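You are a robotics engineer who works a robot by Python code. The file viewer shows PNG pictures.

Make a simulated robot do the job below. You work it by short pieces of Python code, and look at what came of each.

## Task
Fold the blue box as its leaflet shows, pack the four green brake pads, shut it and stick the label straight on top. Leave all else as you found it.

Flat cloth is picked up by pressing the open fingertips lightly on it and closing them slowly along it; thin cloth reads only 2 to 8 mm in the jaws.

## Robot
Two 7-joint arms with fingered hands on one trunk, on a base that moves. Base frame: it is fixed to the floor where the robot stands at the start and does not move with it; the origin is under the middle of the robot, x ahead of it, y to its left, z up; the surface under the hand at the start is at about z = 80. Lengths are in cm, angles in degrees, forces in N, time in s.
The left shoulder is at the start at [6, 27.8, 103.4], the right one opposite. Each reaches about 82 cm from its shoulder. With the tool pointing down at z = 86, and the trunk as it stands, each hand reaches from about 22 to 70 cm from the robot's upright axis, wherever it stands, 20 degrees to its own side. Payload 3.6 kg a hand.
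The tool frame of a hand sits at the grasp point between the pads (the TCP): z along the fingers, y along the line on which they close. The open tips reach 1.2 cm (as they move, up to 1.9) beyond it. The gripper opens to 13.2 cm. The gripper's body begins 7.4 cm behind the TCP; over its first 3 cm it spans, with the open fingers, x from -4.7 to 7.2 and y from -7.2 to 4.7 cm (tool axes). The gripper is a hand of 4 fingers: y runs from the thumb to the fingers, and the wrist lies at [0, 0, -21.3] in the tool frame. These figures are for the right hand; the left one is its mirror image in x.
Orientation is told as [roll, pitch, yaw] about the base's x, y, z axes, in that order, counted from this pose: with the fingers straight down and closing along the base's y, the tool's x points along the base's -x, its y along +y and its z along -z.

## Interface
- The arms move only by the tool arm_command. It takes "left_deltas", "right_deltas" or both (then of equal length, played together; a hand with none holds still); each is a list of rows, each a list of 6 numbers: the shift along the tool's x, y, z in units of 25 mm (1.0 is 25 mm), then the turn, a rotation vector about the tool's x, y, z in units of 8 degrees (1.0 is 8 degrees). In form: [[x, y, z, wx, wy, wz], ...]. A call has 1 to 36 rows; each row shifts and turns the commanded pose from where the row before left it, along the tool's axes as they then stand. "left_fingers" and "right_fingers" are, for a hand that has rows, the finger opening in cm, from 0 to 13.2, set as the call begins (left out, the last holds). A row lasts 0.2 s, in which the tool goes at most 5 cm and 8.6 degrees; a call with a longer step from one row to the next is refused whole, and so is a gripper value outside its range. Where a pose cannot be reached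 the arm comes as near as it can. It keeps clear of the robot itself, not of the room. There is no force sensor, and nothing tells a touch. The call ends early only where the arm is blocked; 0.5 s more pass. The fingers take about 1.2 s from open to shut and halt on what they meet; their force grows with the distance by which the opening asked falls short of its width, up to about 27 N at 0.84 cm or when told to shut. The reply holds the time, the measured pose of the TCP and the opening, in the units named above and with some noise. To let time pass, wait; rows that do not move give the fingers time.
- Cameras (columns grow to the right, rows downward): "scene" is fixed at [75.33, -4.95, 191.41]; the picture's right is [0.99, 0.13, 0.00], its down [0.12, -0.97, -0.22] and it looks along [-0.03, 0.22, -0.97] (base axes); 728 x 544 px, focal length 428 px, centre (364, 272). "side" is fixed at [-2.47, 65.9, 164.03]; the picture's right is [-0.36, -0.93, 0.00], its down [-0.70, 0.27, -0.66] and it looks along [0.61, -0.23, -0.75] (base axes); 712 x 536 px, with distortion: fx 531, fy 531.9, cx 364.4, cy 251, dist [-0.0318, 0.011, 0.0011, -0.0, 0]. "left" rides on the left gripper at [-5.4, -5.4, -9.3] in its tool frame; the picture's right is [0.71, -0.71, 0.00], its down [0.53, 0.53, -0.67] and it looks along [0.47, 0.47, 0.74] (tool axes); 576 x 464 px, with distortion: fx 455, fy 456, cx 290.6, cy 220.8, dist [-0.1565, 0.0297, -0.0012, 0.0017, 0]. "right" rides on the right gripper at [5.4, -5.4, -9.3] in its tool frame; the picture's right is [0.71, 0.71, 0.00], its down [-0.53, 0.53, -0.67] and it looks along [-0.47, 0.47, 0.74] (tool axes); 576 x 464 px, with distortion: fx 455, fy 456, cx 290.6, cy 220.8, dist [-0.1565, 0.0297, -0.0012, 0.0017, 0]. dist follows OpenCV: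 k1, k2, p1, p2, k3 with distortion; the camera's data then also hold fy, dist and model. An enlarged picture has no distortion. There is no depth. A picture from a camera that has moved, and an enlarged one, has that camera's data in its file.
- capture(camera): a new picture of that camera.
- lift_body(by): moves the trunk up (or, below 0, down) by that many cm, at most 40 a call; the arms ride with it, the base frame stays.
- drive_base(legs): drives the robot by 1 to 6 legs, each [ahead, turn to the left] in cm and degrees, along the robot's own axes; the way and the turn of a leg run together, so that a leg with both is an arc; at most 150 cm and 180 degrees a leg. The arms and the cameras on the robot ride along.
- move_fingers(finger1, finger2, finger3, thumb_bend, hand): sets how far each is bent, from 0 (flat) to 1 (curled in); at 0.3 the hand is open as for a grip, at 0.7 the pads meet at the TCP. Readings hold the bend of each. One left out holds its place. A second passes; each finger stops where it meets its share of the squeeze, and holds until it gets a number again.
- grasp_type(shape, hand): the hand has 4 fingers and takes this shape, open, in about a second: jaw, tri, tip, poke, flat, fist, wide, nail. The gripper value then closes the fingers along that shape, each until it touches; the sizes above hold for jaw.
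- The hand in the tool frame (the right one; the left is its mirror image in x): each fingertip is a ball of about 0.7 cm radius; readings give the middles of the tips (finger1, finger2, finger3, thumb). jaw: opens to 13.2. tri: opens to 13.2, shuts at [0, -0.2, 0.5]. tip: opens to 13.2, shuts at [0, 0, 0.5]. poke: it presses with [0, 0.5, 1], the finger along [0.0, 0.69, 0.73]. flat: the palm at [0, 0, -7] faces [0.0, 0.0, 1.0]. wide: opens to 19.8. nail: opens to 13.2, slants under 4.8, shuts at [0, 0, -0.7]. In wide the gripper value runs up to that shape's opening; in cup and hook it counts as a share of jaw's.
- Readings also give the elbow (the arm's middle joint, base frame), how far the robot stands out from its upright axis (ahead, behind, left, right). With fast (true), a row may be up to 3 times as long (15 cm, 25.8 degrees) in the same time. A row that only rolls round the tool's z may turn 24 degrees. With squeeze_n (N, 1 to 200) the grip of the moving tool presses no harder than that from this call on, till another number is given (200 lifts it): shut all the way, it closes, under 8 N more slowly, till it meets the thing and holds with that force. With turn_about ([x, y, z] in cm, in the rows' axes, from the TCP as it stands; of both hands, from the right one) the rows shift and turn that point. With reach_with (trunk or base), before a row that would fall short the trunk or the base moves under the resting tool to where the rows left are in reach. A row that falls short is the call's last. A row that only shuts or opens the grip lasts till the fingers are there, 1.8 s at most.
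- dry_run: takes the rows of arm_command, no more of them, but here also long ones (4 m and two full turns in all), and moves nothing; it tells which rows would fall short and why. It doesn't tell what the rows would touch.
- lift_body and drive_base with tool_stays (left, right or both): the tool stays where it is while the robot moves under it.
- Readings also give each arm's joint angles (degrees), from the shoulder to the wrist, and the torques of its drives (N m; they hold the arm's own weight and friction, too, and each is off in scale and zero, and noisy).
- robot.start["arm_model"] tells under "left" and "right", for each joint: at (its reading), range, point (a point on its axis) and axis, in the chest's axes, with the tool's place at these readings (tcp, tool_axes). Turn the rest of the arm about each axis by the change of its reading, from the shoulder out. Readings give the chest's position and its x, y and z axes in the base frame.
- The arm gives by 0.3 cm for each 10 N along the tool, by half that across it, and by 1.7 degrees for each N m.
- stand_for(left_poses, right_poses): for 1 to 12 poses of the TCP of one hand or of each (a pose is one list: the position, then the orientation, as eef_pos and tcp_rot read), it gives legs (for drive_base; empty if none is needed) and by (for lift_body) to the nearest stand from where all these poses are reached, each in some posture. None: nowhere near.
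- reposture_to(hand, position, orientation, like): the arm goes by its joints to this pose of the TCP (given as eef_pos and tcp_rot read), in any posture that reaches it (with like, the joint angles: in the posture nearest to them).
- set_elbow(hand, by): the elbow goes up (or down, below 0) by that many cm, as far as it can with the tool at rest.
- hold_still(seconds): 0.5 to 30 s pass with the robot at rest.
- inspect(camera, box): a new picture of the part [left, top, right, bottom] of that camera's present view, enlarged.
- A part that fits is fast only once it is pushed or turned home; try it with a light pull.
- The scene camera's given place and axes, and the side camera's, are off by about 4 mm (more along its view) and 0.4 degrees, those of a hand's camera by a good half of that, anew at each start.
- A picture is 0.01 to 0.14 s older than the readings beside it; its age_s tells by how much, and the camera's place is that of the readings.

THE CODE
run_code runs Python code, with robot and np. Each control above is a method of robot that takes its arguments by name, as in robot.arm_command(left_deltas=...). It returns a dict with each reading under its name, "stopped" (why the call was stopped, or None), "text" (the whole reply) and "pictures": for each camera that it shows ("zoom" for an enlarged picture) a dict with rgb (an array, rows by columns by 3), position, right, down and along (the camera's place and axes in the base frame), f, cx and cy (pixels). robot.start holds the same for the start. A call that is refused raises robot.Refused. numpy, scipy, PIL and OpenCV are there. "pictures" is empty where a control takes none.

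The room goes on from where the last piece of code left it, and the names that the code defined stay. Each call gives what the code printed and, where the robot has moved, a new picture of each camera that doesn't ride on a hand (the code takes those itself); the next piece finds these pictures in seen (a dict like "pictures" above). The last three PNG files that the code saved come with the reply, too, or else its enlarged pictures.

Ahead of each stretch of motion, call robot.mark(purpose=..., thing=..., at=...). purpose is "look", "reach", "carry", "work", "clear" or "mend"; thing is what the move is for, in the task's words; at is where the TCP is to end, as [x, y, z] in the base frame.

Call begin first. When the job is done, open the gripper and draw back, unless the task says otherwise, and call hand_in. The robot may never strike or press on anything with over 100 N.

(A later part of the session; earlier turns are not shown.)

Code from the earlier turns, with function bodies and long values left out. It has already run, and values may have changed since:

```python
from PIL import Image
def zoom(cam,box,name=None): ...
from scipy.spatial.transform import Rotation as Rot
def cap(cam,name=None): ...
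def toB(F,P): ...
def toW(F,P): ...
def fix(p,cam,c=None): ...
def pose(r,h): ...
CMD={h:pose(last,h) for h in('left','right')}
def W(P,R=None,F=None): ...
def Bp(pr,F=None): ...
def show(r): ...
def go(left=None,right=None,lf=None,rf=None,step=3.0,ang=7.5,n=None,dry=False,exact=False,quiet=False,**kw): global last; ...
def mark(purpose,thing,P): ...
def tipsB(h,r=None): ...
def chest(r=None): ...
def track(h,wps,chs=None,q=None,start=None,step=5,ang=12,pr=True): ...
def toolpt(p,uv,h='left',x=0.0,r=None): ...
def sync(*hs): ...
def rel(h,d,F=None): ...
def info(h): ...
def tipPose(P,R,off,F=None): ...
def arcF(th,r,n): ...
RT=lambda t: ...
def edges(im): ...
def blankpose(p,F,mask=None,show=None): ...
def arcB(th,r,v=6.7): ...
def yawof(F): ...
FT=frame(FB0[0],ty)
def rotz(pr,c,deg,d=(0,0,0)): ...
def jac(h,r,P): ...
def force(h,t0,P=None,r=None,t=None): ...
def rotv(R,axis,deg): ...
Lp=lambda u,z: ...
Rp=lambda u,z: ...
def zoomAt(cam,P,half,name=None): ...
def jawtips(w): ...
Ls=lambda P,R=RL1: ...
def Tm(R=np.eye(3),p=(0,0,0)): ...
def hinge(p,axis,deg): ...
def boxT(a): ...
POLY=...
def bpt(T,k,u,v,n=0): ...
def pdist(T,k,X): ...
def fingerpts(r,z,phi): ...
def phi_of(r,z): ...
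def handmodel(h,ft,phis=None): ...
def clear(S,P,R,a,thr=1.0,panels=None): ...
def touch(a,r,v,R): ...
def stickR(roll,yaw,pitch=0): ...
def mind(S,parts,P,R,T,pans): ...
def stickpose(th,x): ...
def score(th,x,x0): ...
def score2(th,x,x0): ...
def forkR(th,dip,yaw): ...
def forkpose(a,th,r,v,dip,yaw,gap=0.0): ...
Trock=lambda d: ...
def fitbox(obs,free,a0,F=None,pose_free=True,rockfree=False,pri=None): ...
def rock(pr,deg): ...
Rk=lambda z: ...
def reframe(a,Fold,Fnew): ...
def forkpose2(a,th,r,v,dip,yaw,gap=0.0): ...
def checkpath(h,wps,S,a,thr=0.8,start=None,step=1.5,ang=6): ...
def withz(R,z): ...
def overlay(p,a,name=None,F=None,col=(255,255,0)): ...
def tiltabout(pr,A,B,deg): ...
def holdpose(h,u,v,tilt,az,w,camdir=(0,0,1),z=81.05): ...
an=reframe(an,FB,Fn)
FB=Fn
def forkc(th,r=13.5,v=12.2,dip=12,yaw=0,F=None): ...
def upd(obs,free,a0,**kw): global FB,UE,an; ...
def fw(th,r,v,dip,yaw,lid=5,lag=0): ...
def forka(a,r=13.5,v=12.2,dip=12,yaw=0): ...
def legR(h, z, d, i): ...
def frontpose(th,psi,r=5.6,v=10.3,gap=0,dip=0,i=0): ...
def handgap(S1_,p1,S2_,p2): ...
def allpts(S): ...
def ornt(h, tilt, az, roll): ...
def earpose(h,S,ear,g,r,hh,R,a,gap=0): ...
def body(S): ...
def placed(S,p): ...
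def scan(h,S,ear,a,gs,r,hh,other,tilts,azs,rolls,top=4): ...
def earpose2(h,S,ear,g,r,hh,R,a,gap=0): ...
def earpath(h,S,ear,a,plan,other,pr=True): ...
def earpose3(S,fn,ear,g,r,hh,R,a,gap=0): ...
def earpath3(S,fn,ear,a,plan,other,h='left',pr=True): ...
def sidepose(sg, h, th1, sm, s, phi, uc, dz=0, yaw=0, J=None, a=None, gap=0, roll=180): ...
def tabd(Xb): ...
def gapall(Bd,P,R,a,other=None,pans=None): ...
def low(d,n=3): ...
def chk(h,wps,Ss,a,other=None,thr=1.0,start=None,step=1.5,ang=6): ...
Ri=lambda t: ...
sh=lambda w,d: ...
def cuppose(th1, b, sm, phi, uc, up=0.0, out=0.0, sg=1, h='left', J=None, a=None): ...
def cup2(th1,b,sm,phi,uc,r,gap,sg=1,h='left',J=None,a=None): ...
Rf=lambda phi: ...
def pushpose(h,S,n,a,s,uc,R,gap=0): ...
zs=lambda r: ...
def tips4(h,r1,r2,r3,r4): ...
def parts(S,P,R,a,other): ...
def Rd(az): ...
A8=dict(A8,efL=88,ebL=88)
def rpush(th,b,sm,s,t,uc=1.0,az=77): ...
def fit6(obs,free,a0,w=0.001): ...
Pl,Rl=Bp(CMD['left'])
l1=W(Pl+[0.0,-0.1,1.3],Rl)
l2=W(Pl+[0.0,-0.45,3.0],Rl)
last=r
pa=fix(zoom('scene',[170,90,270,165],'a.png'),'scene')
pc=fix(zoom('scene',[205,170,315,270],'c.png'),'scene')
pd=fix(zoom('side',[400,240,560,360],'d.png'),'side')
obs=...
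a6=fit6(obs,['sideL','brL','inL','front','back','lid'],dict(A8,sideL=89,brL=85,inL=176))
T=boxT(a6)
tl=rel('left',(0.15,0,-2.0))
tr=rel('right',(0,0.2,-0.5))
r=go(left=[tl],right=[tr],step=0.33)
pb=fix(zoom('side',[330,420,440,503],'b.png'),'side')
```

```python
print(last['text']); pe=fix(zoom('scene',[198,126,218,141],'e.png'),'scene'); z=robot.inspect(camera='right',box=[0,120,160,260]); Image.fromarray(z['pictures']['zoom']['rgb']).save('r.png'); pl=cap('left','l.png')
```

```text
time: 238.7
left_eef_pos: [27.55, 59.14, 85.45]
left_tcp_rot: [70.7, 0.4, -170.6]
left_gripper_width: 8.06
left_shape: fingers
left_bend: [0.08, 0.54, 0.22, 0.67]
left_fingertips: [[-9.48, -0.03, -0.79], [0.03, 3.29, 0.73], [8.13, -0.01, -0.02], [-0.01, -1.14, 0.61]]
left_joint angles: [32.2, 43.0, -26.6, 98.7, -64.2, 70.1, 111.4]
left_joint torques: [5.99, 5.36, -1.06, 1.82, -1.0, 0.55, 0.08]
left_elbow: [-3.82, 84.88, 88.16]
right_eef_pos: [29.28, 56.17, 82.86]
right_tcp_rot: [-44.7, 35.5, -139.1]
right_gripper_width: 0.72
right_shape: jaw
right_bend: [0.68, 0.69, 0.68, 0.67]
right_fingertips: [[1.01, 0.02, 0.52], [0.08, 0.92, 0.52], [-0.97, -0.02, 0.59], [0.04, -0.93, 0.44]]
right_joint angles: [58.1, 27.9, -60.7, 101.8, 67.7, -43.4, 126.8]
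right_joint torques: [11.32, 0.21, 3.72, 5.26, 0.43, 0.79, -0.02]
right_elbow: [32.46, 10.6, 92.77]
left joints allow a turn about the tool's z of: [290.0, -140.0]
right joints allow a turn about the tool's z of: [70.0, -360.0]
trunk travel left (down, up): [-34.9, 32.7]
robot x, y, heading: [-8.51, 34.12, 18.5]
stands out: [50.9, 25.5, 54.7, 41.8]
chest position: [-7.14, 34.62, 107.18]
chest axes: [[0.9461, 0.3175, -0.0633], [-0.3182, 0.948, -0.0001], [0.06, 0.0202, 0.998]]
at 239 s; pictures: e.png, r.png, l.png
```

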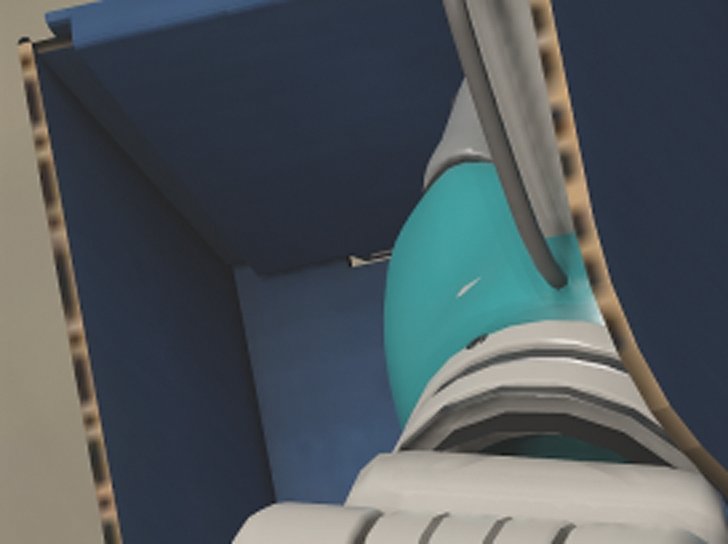

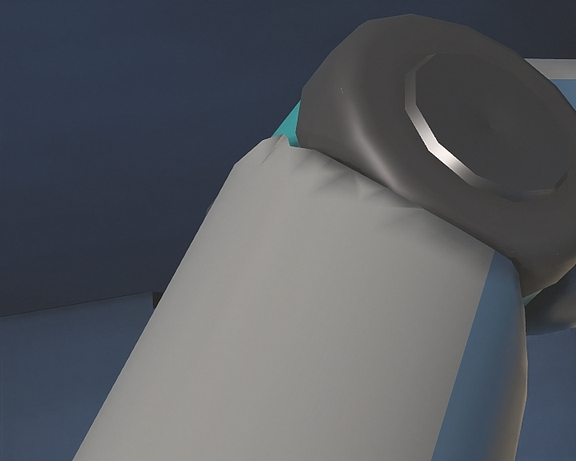

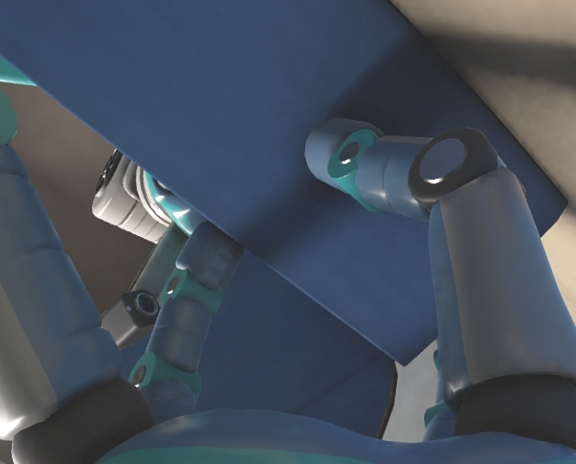

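```python
tl=rel('left',(0,0.15,-0.9)); tr=rel('right',(0,0.6,-0.15))
mark('work','left inner wall of the blue box',tr[0])
r=go(left=[tl],right=[tr],n=4); info('left'); info('right')
pe=fix(zoom('scene',[198,126,218,141],'d.png'),'scene')
Pn,Rn_=Bp(CMD['right']); tr=W(Pn+[-0.6,-6.5,2.2],Rn_)
mark('clear','left inner wall of the blue box',tr[0])
r=go(right=[W(Pn+[0,-1.5,0.2],Rn_),tr],step=1.5)
pb=fix(zoom('side',[330,420,440,503],'b.png'),'side'); pe=fix(zoom('scene',[190,105,254,153],'e.png'),'scene'); pr_=cap('right','r.png')
```

```text
left B [ 0.46 13.9  84.51] err [0.14 0.38 0.76] ang 0.3 w 8.05 q [32, 43, -27, 98, -65, 70, 110]
right B [ 0.95 10.59 82.84] err [ 0.04 -0.32  0.21] ang 0.2 w 0.53 q [58, 27, -61, 101, 68, -43, 127]
left tips [[-8.53, 16.98, 84.72], [0.03, 12.25, 87.35], [8.37, 11.94, 84.54], [0.47, 13.89, 83.31]] tool [[-9.48, -0.03, -0.79], [0.0, 3.25, 0.62], [8.15, -0.02, -0.06], [0.0, -1.12, 0.42]] tq [7.06, 3.83, -0.21, 3.07, -0.34, -0.08, 0.04]
right tips [[1.84, 11.23, 83.12], [1.66, 10.51, 82.06], [0.29, 10.84, 81.95], [0.5, 11.45, 83.09]] tool [[1.01, 0.02, 0.52], [0.08, 0.92, 0.52], [-0.97, -0.02, 0.59], [0.0, -0.89, 0.46]] tq [9.95, -1.51, 2.43, 4.83, 0.35, 0.67, -0.09]
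left B [ 0.31 13.48 84.02] err [-0.01 -0.03  0.27] ang 0.3 w 8.19 q [32, 43, -28, 98, -65, 70, 110]
right B [ 0.18  4.37 84.76] err [-0.12 -0.05 -0.07] ang 0.1 w 0.57 q [56, 38, -58, 110, 75, -44, 123]
at 242 s; pictures: scene, side, b.png, e.png, r.png
```

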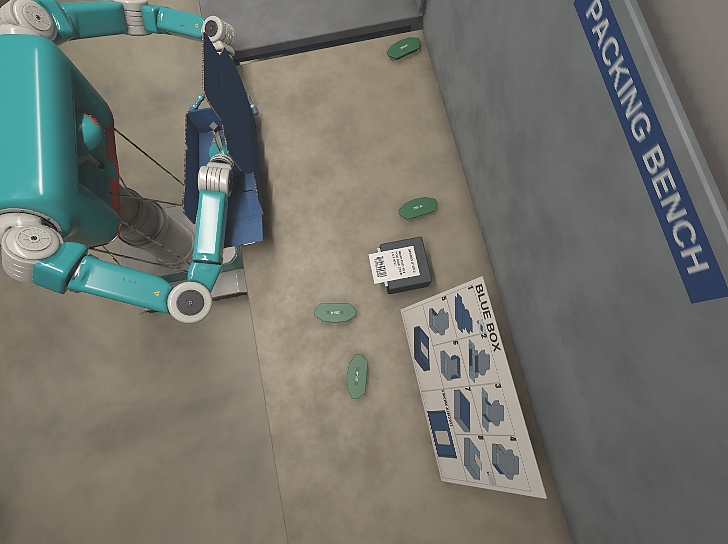

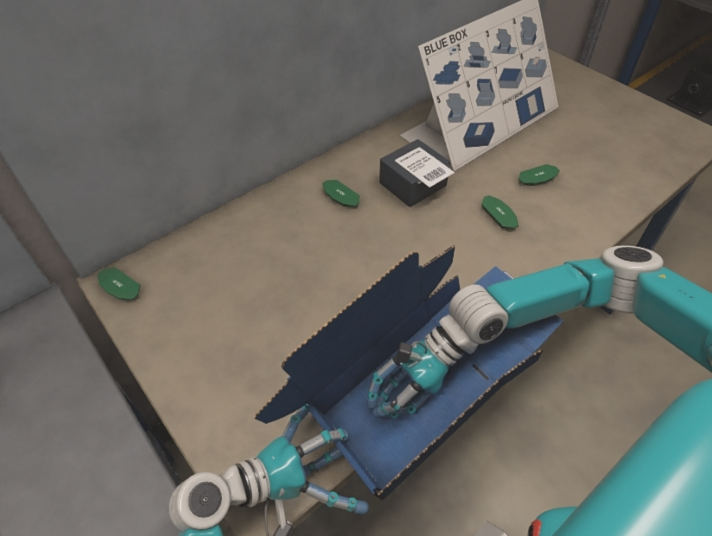

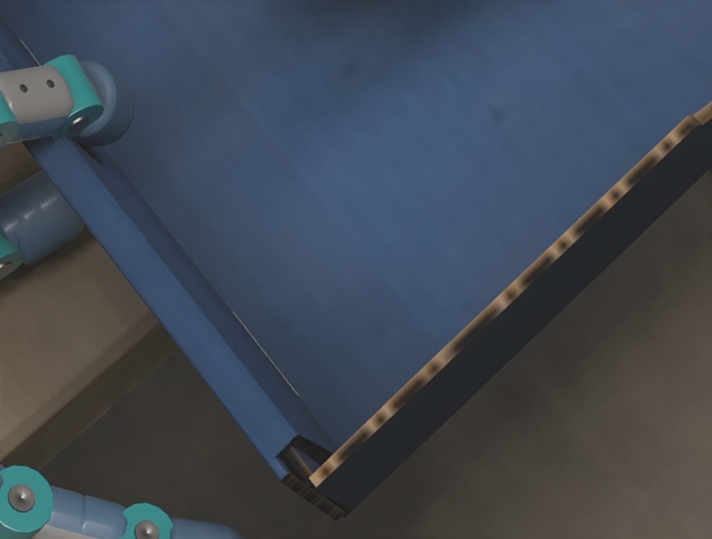

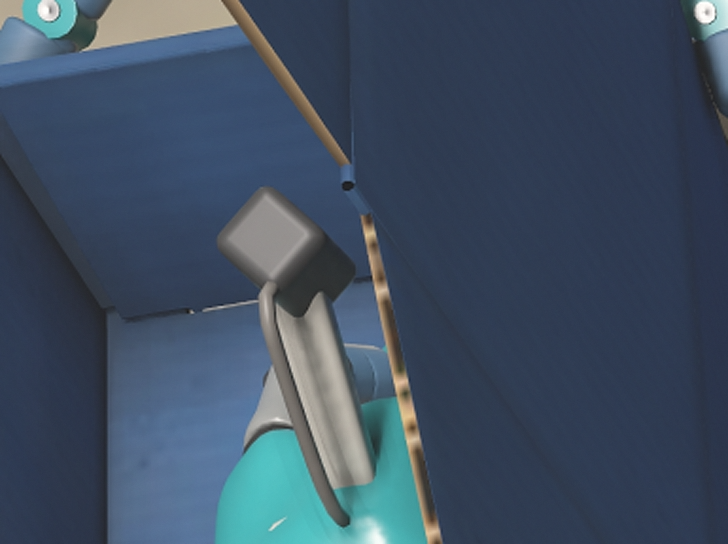

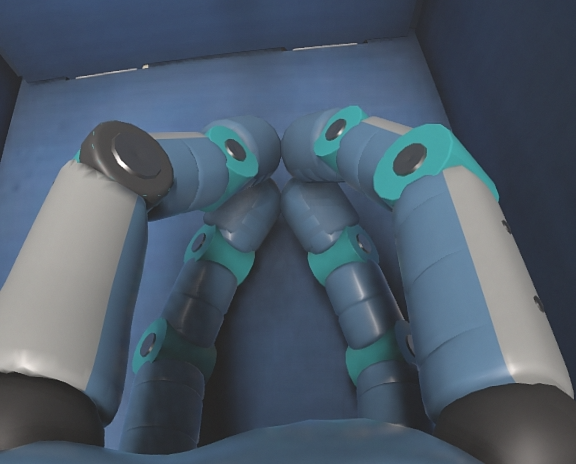

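```python
pd=fix(zoom('side',[420,240,580,360],'d.png'),'side'); pc=fix(zoom('scene',[165,160,295,270],'c.png'),'scene'); pa=fix(zoom('scene',[165,20,305,150],'a.png'),'scene'); info('left'); info('right')
```

```text
left tips [[-8.68, 16.58, 84.23], [-0.07, 12.22, 86.22], [8.13, 11.39, 83.95], [0.23, 13.36, 82.24]] tool [[-9.48, -0.03, -0.79], [-0.05, 2.52, 0.48], [8.09, -0.07, 0.1], [-0.06, -1.62, 0.75]] tq [8.14, 5.38, 4.16, 3.19, 0.14, 0.06, 0.07]
right tips [[1.08, 5.01, 85.03], [0.89, 4.29, 83.97], [-0.48, 4.62, 83.87], [-0.24, 5.26, 85.07]] tool [[1.01, 0.02, 0.52], [0.08, 0.92, 0.52], [-0.97, -0.02, 0.59], [0.06, -0.93, 0.46]] tq [11.44, 3.38, 4.58, 4.15, 0.28, 0.5, -0.05]
at 242 s; pictures: d.png, c.png, a.png
```

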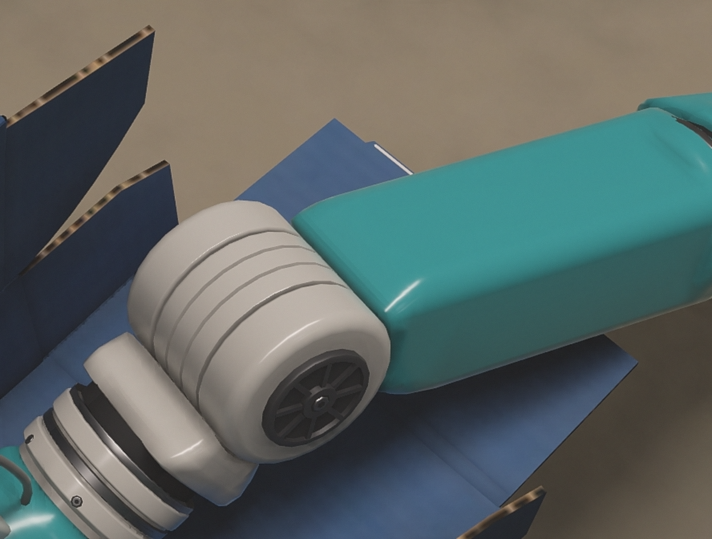

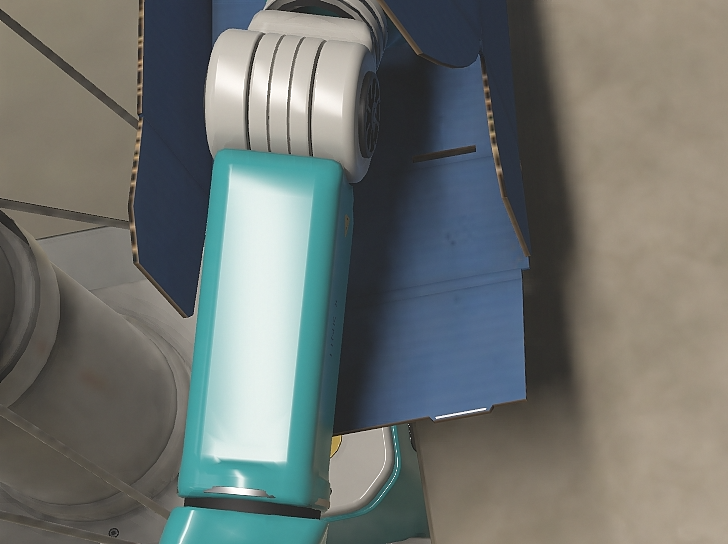

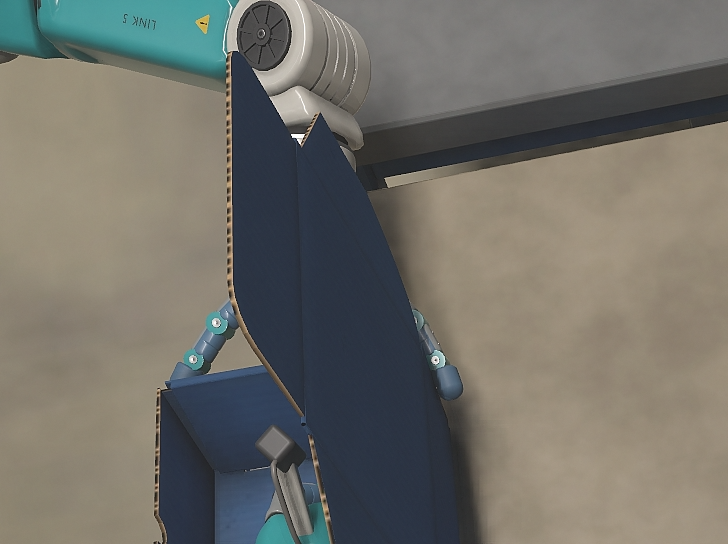

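```python
obs=[(pc,'inR',7.48,-27.8,(526,400)),(pc,'base',4.28,-11.87,(445,154)),(pc,'sideR',8.15,-19.95,(529,268)),(pc,'ebR',13.8,-19.8,(506,198)),(pd,'inR',7.48,-27.8,(335,119)),(pd,'inR',-7.48,-27.8,(636,364)),(pd,'ebR',13.8,-19.8,(165,162)),(pd,'wingR',28.35,-17.9,(152,28)),(pc,'efR',-15.35,-12.17,(140,120)),
(pb,'sideL',-8.15,19.95,(285,479)),(pb,'sideL',-8.15,12.42,(343,516)),(pb,'front',-15.45,12.2,(314,484)),(pb,'inL',-7.8,20.55,(298,438)),(pa,'inL',-7.48,27.8,(222,473)),(pa,'sideL',-8.15,19.95,(167,381)),(pa,'front',-15.45,12.2,(159,390)),(pa,'wingL',28.35,17.9,(319,114))]
a6=fit6(obs,['sideL','brL','inL','front','back','lid'],dict(A8,sideL=89,brL=85,inL=178))
T=boxT(a6); print([toB(FT,toW(FB,bpt(T,'base',u,v))) for u,v in POLY['base']], bpt(T,'sideL',0,19.95),bpt(T,'inL',0,20.55),bpt(T,'inL',0,28.1))
def com(a):
    T=boxT(a); M=0; C=np.zeros(3)
    for k,pl_ in POLY.items():
        p=np.array(pl_); x,y=p.T; cr=x*np.roll(y,-1)-np.roll(x,-1)*y; A=cr.sum()/2; c=((x+np.roll(x,-1))@cr/(6*A),(y+np.roll(y,-1))@cr/(6*A)); M+=abs(A); C+=abs(A)*bpt(T,k,*c)
    return C/M
print('com in table frame',toB(FT,toW(FB,com(a6))))
Ti=np.linalg.inv(a6['T'])
for h in('left','right'): print(h,np.round(tipsB(h)@Ti[:3,:3].T+Ti[:3,3],2).tolist())
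S=handmodel('right',last['right_fingertips']); print(parts(S,*Bp(pose(last,'right')),a6,None))
S=handmodel('left',last['left_fingertips']); print(parts(S,*Bp(pose(last,'left')),a6,None))
pf=fix(zoom('side',[200,220,580,520]),'side'); overlay(pf,a6,'b.png');
```

```text
xyz [-2.15  0.06  3.15] rpy [-14.28  -0.57  -6.09] {'sideL': 88.6, 'brL': 94.8, 'inL': 178.1, 'front': 84.4, 'back': 83.8, 'lid': 16.9} res [0.06 0.07 0.08 0.03 0.1  0.08 0.04 0.08 0.06 0.17 0.21 0.06 0.2  0.02 0.1  0.03 0.08]
[array([-28.76, -14.88,  86.26]), array([-12.57, -15.33,  86.42]), array([-11.83,   8.73,  80.3 ]), array([-28.02,   9.18,  80.14])] [-0.69 14.09 87.47] [-0.76 13.5  87.58] [-0.93 11.22 80.38]
com in table frame [-18.18  -2.44  90.33]
left [[-8.24, 14.97, 85.0], [0.8, 11.18, 86.0], [9.02, 11.81, 83.73], [0.94, 13.29, 82.43]]
right [[2.7, 4.65, 83.09], [2.58, 4.2, 81.89], [1.18, 4.39, 81.85], [1.36, 4.74, 83.17]]
{'f1': [(2.13, 'base'), (3.47, 'back')], 'f2': [(0.36, 'base'), (3.15, 'table')], 'f3': [(0.5, 'base'), (3.09, 'table')], 'th': [(2.15, 'base'), (4.32, 'table')], 'palm': [(0.67, 'base'), (2.39, 'back')], 'wrist': [(2.38, 'wingR'), (3.47, 'lid')], 'cam': [(3.85, 'lid'), (7.46, 'back')]}
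{'f1': [(1.56, 'sideL'), (1.92, 'efL')], 'f2': [(-0.87, 'brL'), (-0.87, 'inL')], 'f3': [(-0.56, 'back'), (-0.56, 'ebL')], 'th': [(-0.05, 'sideL'), (0.0, 'ebL')], 'palm': [(2.18, 'table'), (2.28, 'wingL')], 'wrist': [(4.36, 'table'), (6.93, 'wingL')], 'cam': [(0.31, 'table'), (11.23, 'sideL')]}
at 242 s; pictures: b.png
```

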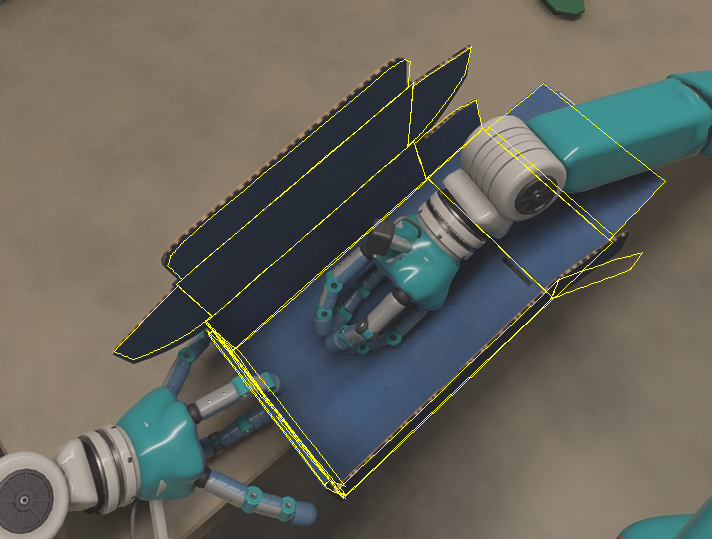

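```python
T0=a6['T']; piv=(T0@np.array([0,12.5,80.0,1]))[:3]; print(piv)
Rz=Rot.from_euler('z',-7.0,degrees=True).as_matrix(); pn=piv+FB[1].T@FT[1]@np.array([2.7,0,0]); pn[2]=80.0
T1=Tm(Rz,pn-Rz@np.array([0,12.5,80.0])); D=T1@np.linalg.inv(T0)
Pl,Rl=Bp(CMD['left']); Pn=D[:3,:3]@Pl+D[:3,3]; Rn2=D[:3,:3]@Rl; print(Pl,Pn)
a1=dict(a6,T=T1); print([toB(FT,toW(FB,bpt(boxT(a1),k,u,v))) for k,u,v in(('base',0,0),('inR',-7.6,-24))])
Pr,Rr=Bp(CMD['right']); trP=Pr+[1.0,-2.0,0.8]
print(parts(handmodel('right',last['right_fingertips']),trP,Rr,a1,None))
mark('carry','the blue box',W(Pn,Rn2)[0])
r=go(left=[W(Pn,Rn2)],right=[W(trP,Rr)],n=9); info('left')
pd=fix(zoom('side',[400,250,560,370]),'side'); pc=fix(zoom('scene',[185,170,305,270]),'scene'); pb=fix(zoom('side',[310,400,450,505]),'side')
overlay(pd,a1,'d.png'); overlay(pc,a1,'c.png'); overlay(pb,a1,'b.png');
```

```text
[-0.83 12.1  80.07]
[ 0.32 13.52 83.75] [ 2.96 12.34 83.93]
[array([-17.77,  -3.49,  80.13]), array([-26.42, -27.13,  80.13])]
{'f1': [(4.32, 'lid'), (4.94, 'base')], 'f2': [(3.76, 'base'), (4.02, 'table')], 'f3': [(3.7, 'base'), (3.96, 'table')], 'th': [(4.93, 'base'), (5.19, 'table')], 'palm': [(3.16, 'lid'), (4.05, 'front')], 'wrist': [(2.12, 'wingR'), (2.62, 'lid')], 'cam': [(4.41, 'lid'), (5.16, 'tuck')]}
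left B [ 3.01 12.21 84.29] err [ 0.05 -0.12  0.36] ang 0.2 w 8.18 q [44, 44, -35, 95, -73, 73, 121]
right B [ 1.4   2.31 85.54] err [ 0.1  -0.11 -0.09] ang 0.1 w 0.57 q [56, 41, -56, 109, 80, -45, 119]
left tips [[-5.95, 15.3, 85.14], [2.69, 10.69, 85.85], [10.8, 10.08, 83.81], [2.95, 12.53, 82.53]] tool [[-9.48, -0.03, -0.79], [0.01, 2.17, 0.41], [8.09, -0.07, 0.1], [-0.06, -1.62, 0.75]] tq [9.88, 6.52, 5.87, 2.44, 0.04, -0.15, 0.17]
at 244 s; pictures: scene, side, d.png, c.png, b.png
```

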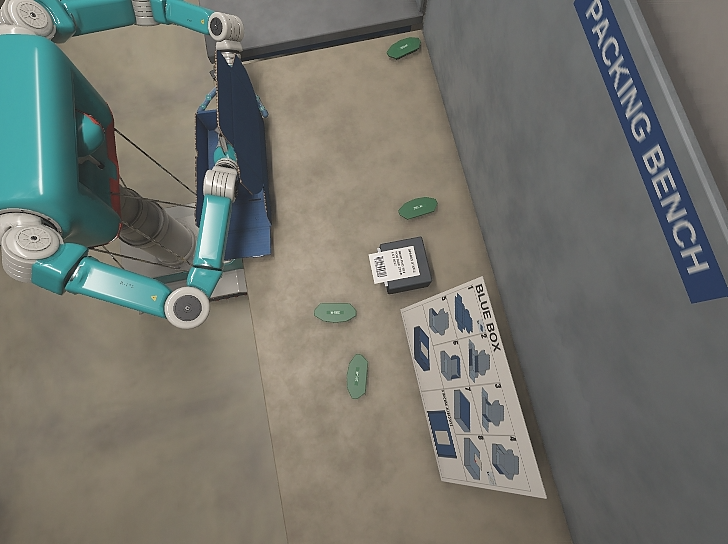

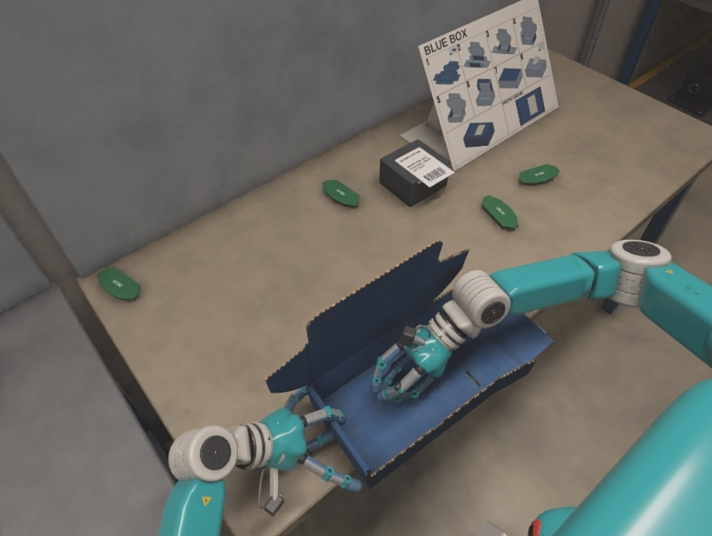

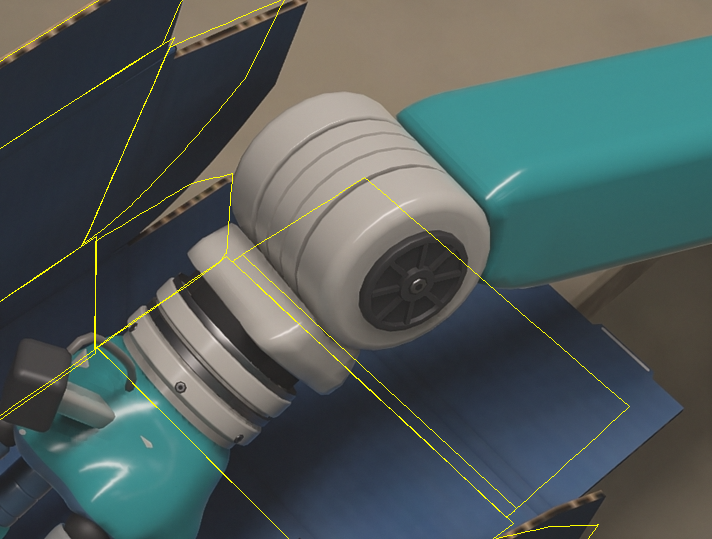

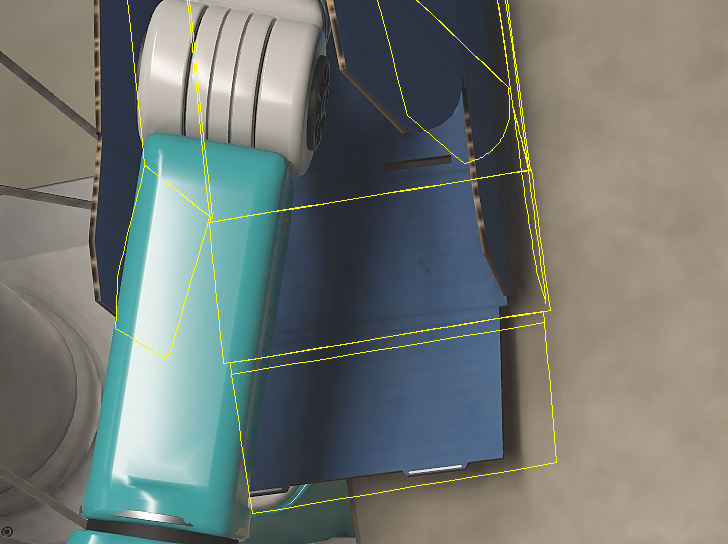

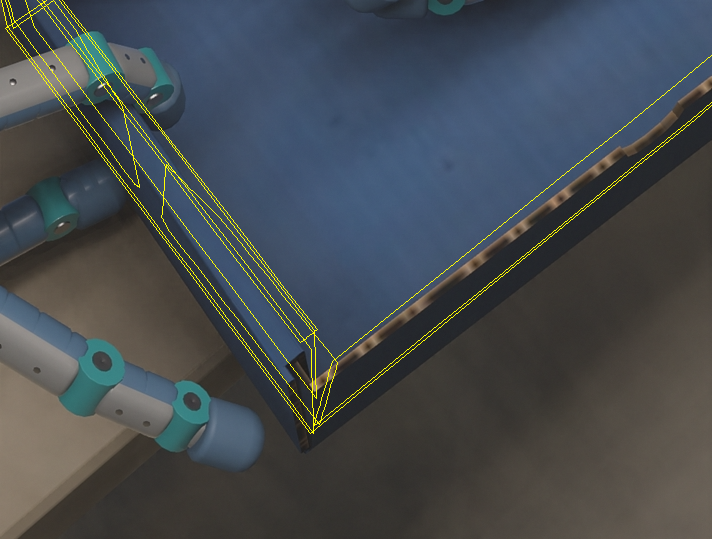

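```python
obs=[(pc,'inR',7.48,-27.8,(503,459)),(pc,'base',4.28,-11.87,(418,163)),(pc,'sideR',8.15,-19.95,(507,304)),(pc,'ebR',13.8,-19.8,(485,256)),(pd,'inR',-7.48,-27.8,(683,409)),(pc,'efR',-15.35,-12.17,(99,193)),(pd,'wingR',28.35,-17.9,(305,3)),
(pb,'sideL',-8.15,19.95,(300,382)),(pb,'sideL',-8.15,12.42,(308,448)),(pb,'front',-15.45,12.2,(315,388)),(pb,'inL',-7.8,20.55,(303,352))]
a6=fit6(obs,['front','back'],dict(A8,sideL=88.6,brL=90,inL=178,lid=17))
T=boxT(a6); print([toB(FT,toW(FB,bpt(T,'base',u,v))) for u,v in POLY['base']]); print('com',toB(FT,toW(FB,com(a6))))
Ti=np.linalg.inv(a6['T'])
for h in('left','right'): print(h,np.round(tipsB(h)@Ti[:3,:3].T+Ti[:3,3],2).tolist())
```

```text
xyz [-0.1  -0.94  0.51] rpy [-4.39 -5.73 -9.63] {'front': 84.2, 'back': 79.8} res [0.25 0.56 0.31 0.2  0.3  1.76 0.53 0.22 0.41 0.49 0.48]
[array([-27.42, -15.53,  80.77]), array([-11.36, -16.98,  82.39]), array([-8.95,  7.67, 80.5 ]), array([-25.  ,   9.12,  78.88])]
com [-16.37  -4.62  87.91]
left [[-7.98, 14.57, 86.59], [1.33, 11.49, 86.14], [9.18, 12.47, 83.36], [0.95, 13.6, 82.99]]
right [[2.23, 3.83, 85.42], [2.06, 3.18, 84.32], [0.65, 3.27, 84.36], [0.9, 3.85, 85.59]]
at 244 s; pictures: none, as the robot has not moved
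```

```python
obs=[o for o in obs if o[1]!='efR']+[(pc,'efR',-13.8,-19.8,(97,300)),(pd,'efR',-13.8,-19.8,(603,494))]
a6=fit6(obs,['front','back','efR','lid'],dict(A8,sideL=88.6,brL=90,inL=178,lid=17))
T=boxT(a6); print([toB(FT,toW(FB,bpt(T,'base',u,v))) for u,v in POLY['base']]); print('com',toB(FT,toW(FB,com(a6))))
Ti=np.linalg.inv(a6['T'])
for h in('left','right'): print(h,np.round(tipsB(h)@Ti[:3,:3].T+Ti[:3,3],2).tolist())
```

```text
xyz [-0.55 -0.39  0.97] rpy [-3.86 -0.03 -9.35] {'front': 85.0, 'back': 85.5, 'efR': -8.0, 'lid': 15.1} res [0.06 0.09 0.07 0.09 0.11 0.05 0.19 0.15 0.02 0.17 0.1  0.03]
[array([-27.79, -15.08,  81.93]), array([-11.65, -16.46,  81.94]), array([-9.54,  8.24, 80.27]), array([-25.68,   9.61,  80.26])]
com [-16.62  -4.19  88.15]
left [[-7.87, 14.3, 85.14], [1.4, 11.11, 85.64], [9.5, 11.97, 83.64], [1.36, 13.19, 82.45]]
right [[2.27, 3.43, 85.08], [2.2, 2.76, 83.97], [0.8, 2.87, 83.88], [0.93, 3.46, 85.12]]
at 244 s; pictures: none, as the robot has not moved
```

```python
mark('clear','left side wall of the blue box',CMD['left'][0])
r=robot.move_fingers(finger2=0.42,finger3=0.02,hand='left'); last=r; info('left')
pd=fix(zoom('side',[400,250,560,370],'d.png'),'side'); pc=fix(zoom('scene',[185,170,305,270],'c.png'),'scene'); pb=fix(zoom('side',[310,400,450,505],'b.png'),'side')
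```

```text
left tips [[-6.11, 15.44, 84.98], [2.2, 9.08, 88.26], [12.6, 10.71, 84.38], [2.79, 12.66, 82.39]] tool [[-9.48, -0.03, -0.79], [0.04, 5.27, 0.45], [9.82, 0.02, -1.14], [-0.06, -1.62, 0.75]] tq [10.72, 6.55, 7.46, 3.43, 0.45, -0.15, 0.08]
at 245 s; pictures: scene, side, d.png, c.png, b.png
```

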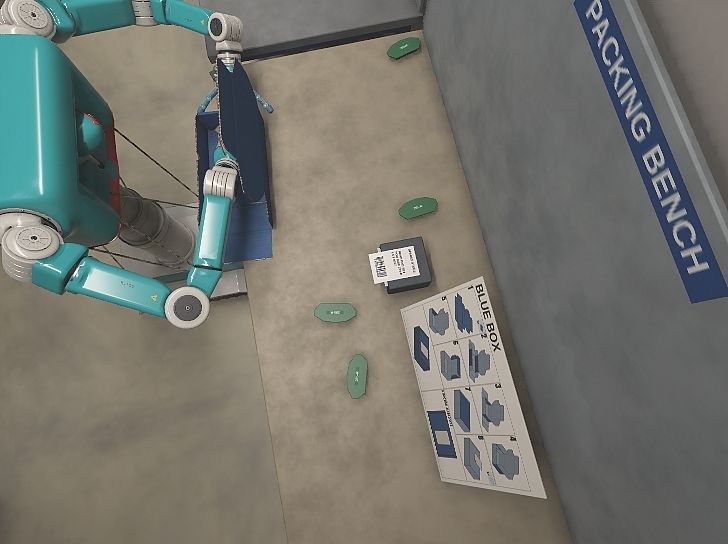

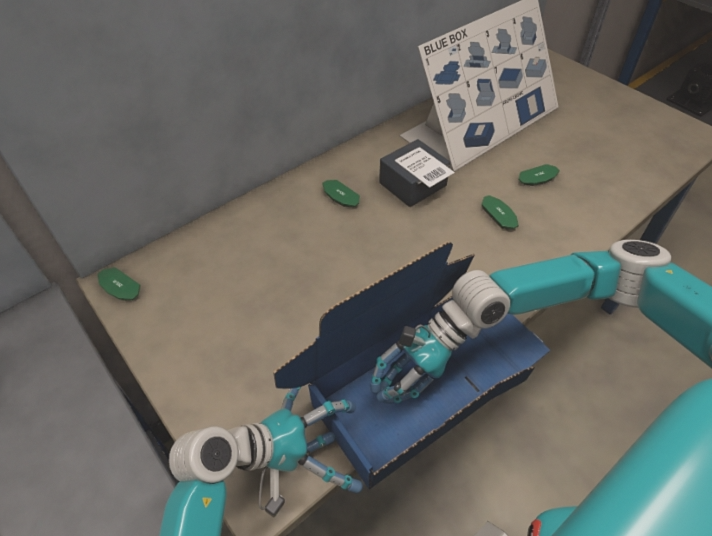

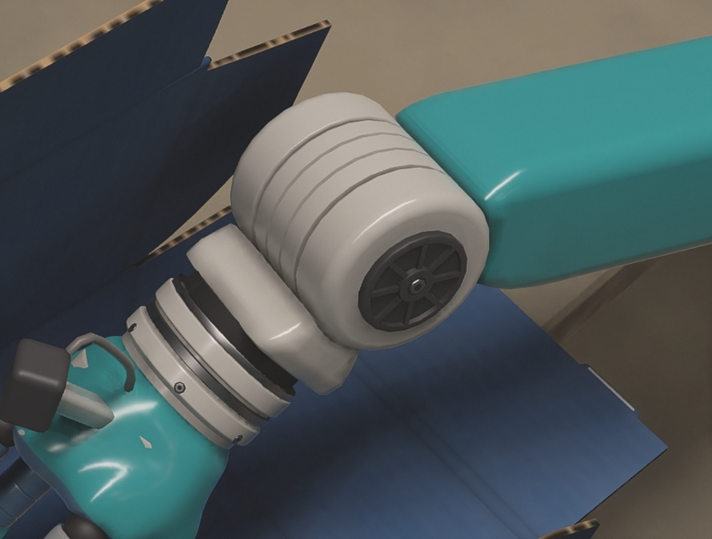

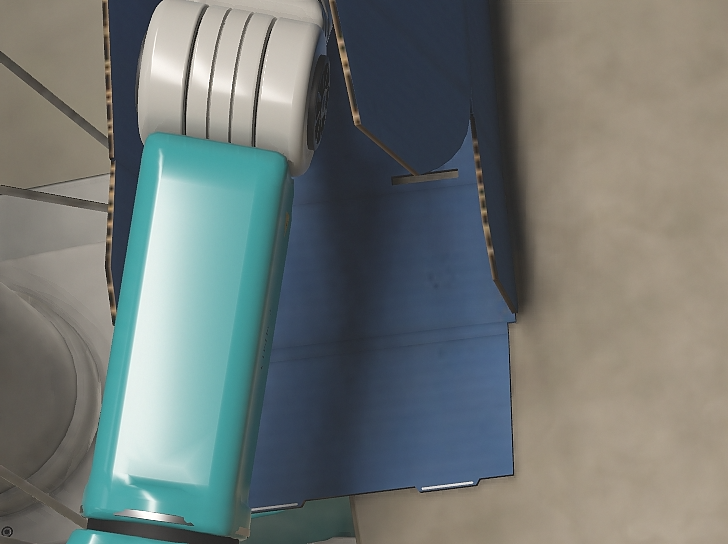

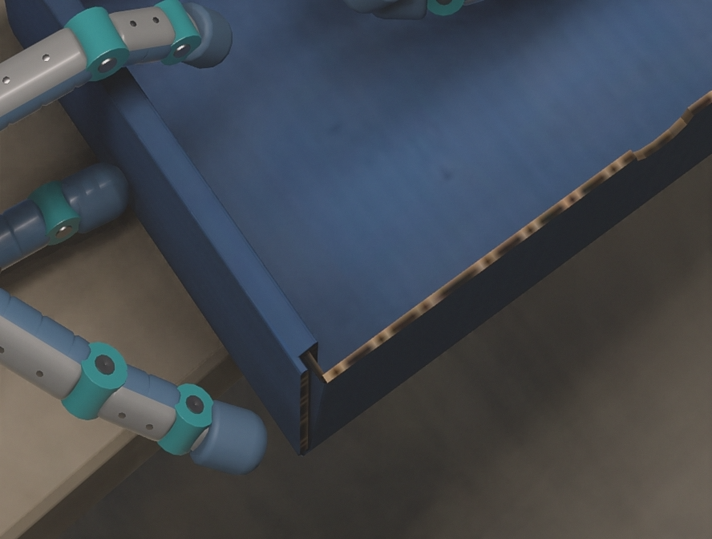

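```python
import inspect as _i
obs=[(pc,'inR',7.48,-27.8,(513,476)),(pc,'base',4.28,-11.87,(425,177)),(pc,'sideR',8.15,-19.95,(517,321)),(pc,'ebR',13.8,-19.8,(495,281)),(pc,'wingR',28.35,-17.9,(357,124)),
(pd,'inR',-7.48,-27.8,(667,448)),(pd,'wingR',28.35,-17.9,(329,23)),(pd,'efR',-13.8,-19.8,(597,522)),
(pb,'sideL',-8.15,19.95,(304,373)),(pb,'sideL',-8.15,12.42,(305,451)),(pb,'front',-15.45,12.2,(326,380)),(pb,'inL',-7.8,20.55,(316,345))]
a0={'back':85,'lid':15,'front':85,'efL':88,'ebL':88,'efR':-10,'ebR':0,'sideL':88.6,'brL':90,'inL':178}
upd(obs,['back','lid','front','efR','ebR','sideR'],a0)
print(an)
p1=fix(zoom('side',[130,170,540,536]),'side'); overlay(p1,an,'o1.png')
p2=fix(zoom('scene',[115,20,385,300]),'scene'); overlay(p2,an,'o2.png')
info('left'); info('right'); show(last)
```

```text
pose [-0.55 -0.35 -9.6 ] rock 0.0 {'back': np.float64(92.4), 'lid': np.float64(4.4), 'front': np.float64(84.6), 'efR': np.float64(-7.8), 'ebR': np.float64(-5.1), 'sideR': np.float64(0.0)} res [0.07 0.09 0.14 0.09 0.11 0.12 0.07 0.01 0.16 0.12 0.01 0.18]
in table frame [-18.67  -3.39   0.  ] yaw -5.1 edge [array([ -0.9 , -22.78,   0.  ]), array([-3.23,  3.11,  0.  ]), array([-5.55, 29.01,  0.  ])] robot [-42.41  -1.49   0.  ]
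{'back': np.float64(92.42611009493672), 'lid': np.float64(4.393846850729735), 'front': np.float64(84.64160822623477), 'efL': 88, 'ebL': 88, 'efR': np.float64(-7.8370567753214475), 'ebR': np.float64(-5.149785675629212), 'sideL': 88.6, 'brL': 90, 'inL': 178, 'sideR': np.float64(0.04457863626827951), 'T': array([[ 1.,  0.,  0., -0.],
       [-0.,  1.,  0., -0.],
       [ 0.,  0.,  1.,  0.],
       [ 0.,  0.,  0.,  1.]])}
left tips [[-8.12, 14.64, 84.98], [1.14, 9.76, 88.26], [11.11, 13.1, 84.38], [1.12, 13.39, 82.39]] tool [[-9.48, -0.03, -0.79], [0.04, 5.27, 0.45], [9.82, 0.02, -1.14], [-0.06, -1.62, 0.75]] tq [10.72, 6.55, 7.46, 3.43, 0.45, -0.15, 0.08]
right tips [[2.27, 3.76, 85.8], [2.21, 3.02, 84.74], [0.8, 3.11, 84.64], [0.93, 3.79, 85.84]] tool [[1.01, 0.02, 0.52], [0.08, 0.92, 0.52], [-0.97, -0.02, 0.59], [0.06, -0.93, 0.46]] tq [11.76, 3.02, 4.61, 3.79, 0.14, 0.54, -0.01]
left B [ 1.23 13.09 84.15] err [-0.1  -0.01  0.22] ang 0.1 w 8.18 q [43, 44, -35, 95, -73, 73, 121]
right B [ 1.5   2.97 85.53] err [ 0.13 -0.06 -0.1 ] ang 0.1 w 0.57 q [56, 41, -56, 109, 80, -45, 119]
at 245 s; pictures: o1.png, o2.png
```

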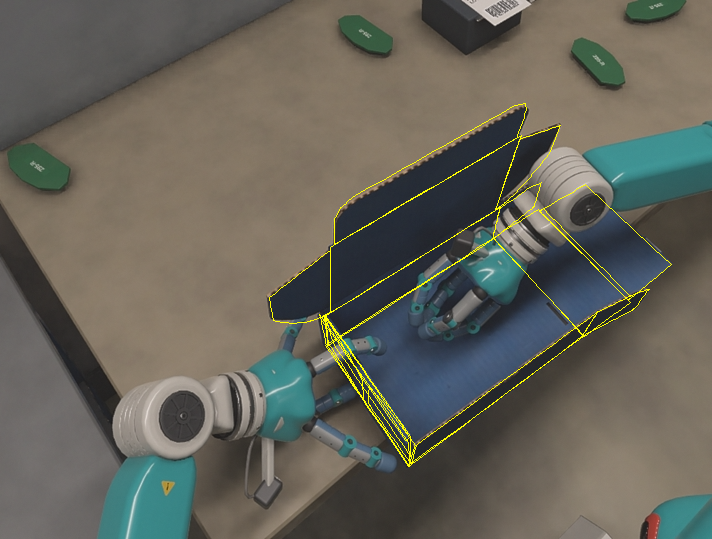

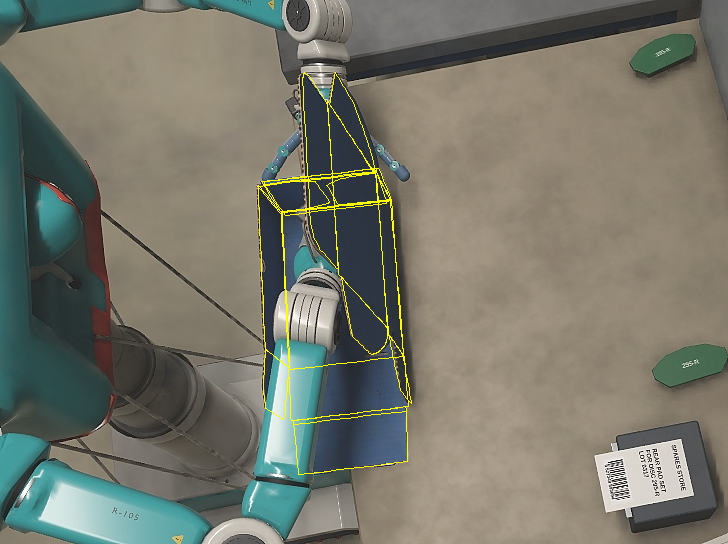

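```python
T=boxT(an)
q1=zoomAt('side',toW(FB,bpt(T,'back',15.6,12.2)),40); 
q2=zoomAt('scene',toW(FB,bpt(T,'back',13,-14)),36)
q3=zoomAt('scene',toW(FB,bpt(T,'back',13,12)),30)
def two(p,a,name):
    im=overlay(p,a); Image.fromarray(np.hstack([p['rgb'],im])).save(name)
two(q1,an,'a.png'); two(q2,an,'b.png'); two(q3,an,'c.png')
```

```text
at 245 s; pictures: a.png, b.png, c.png
```

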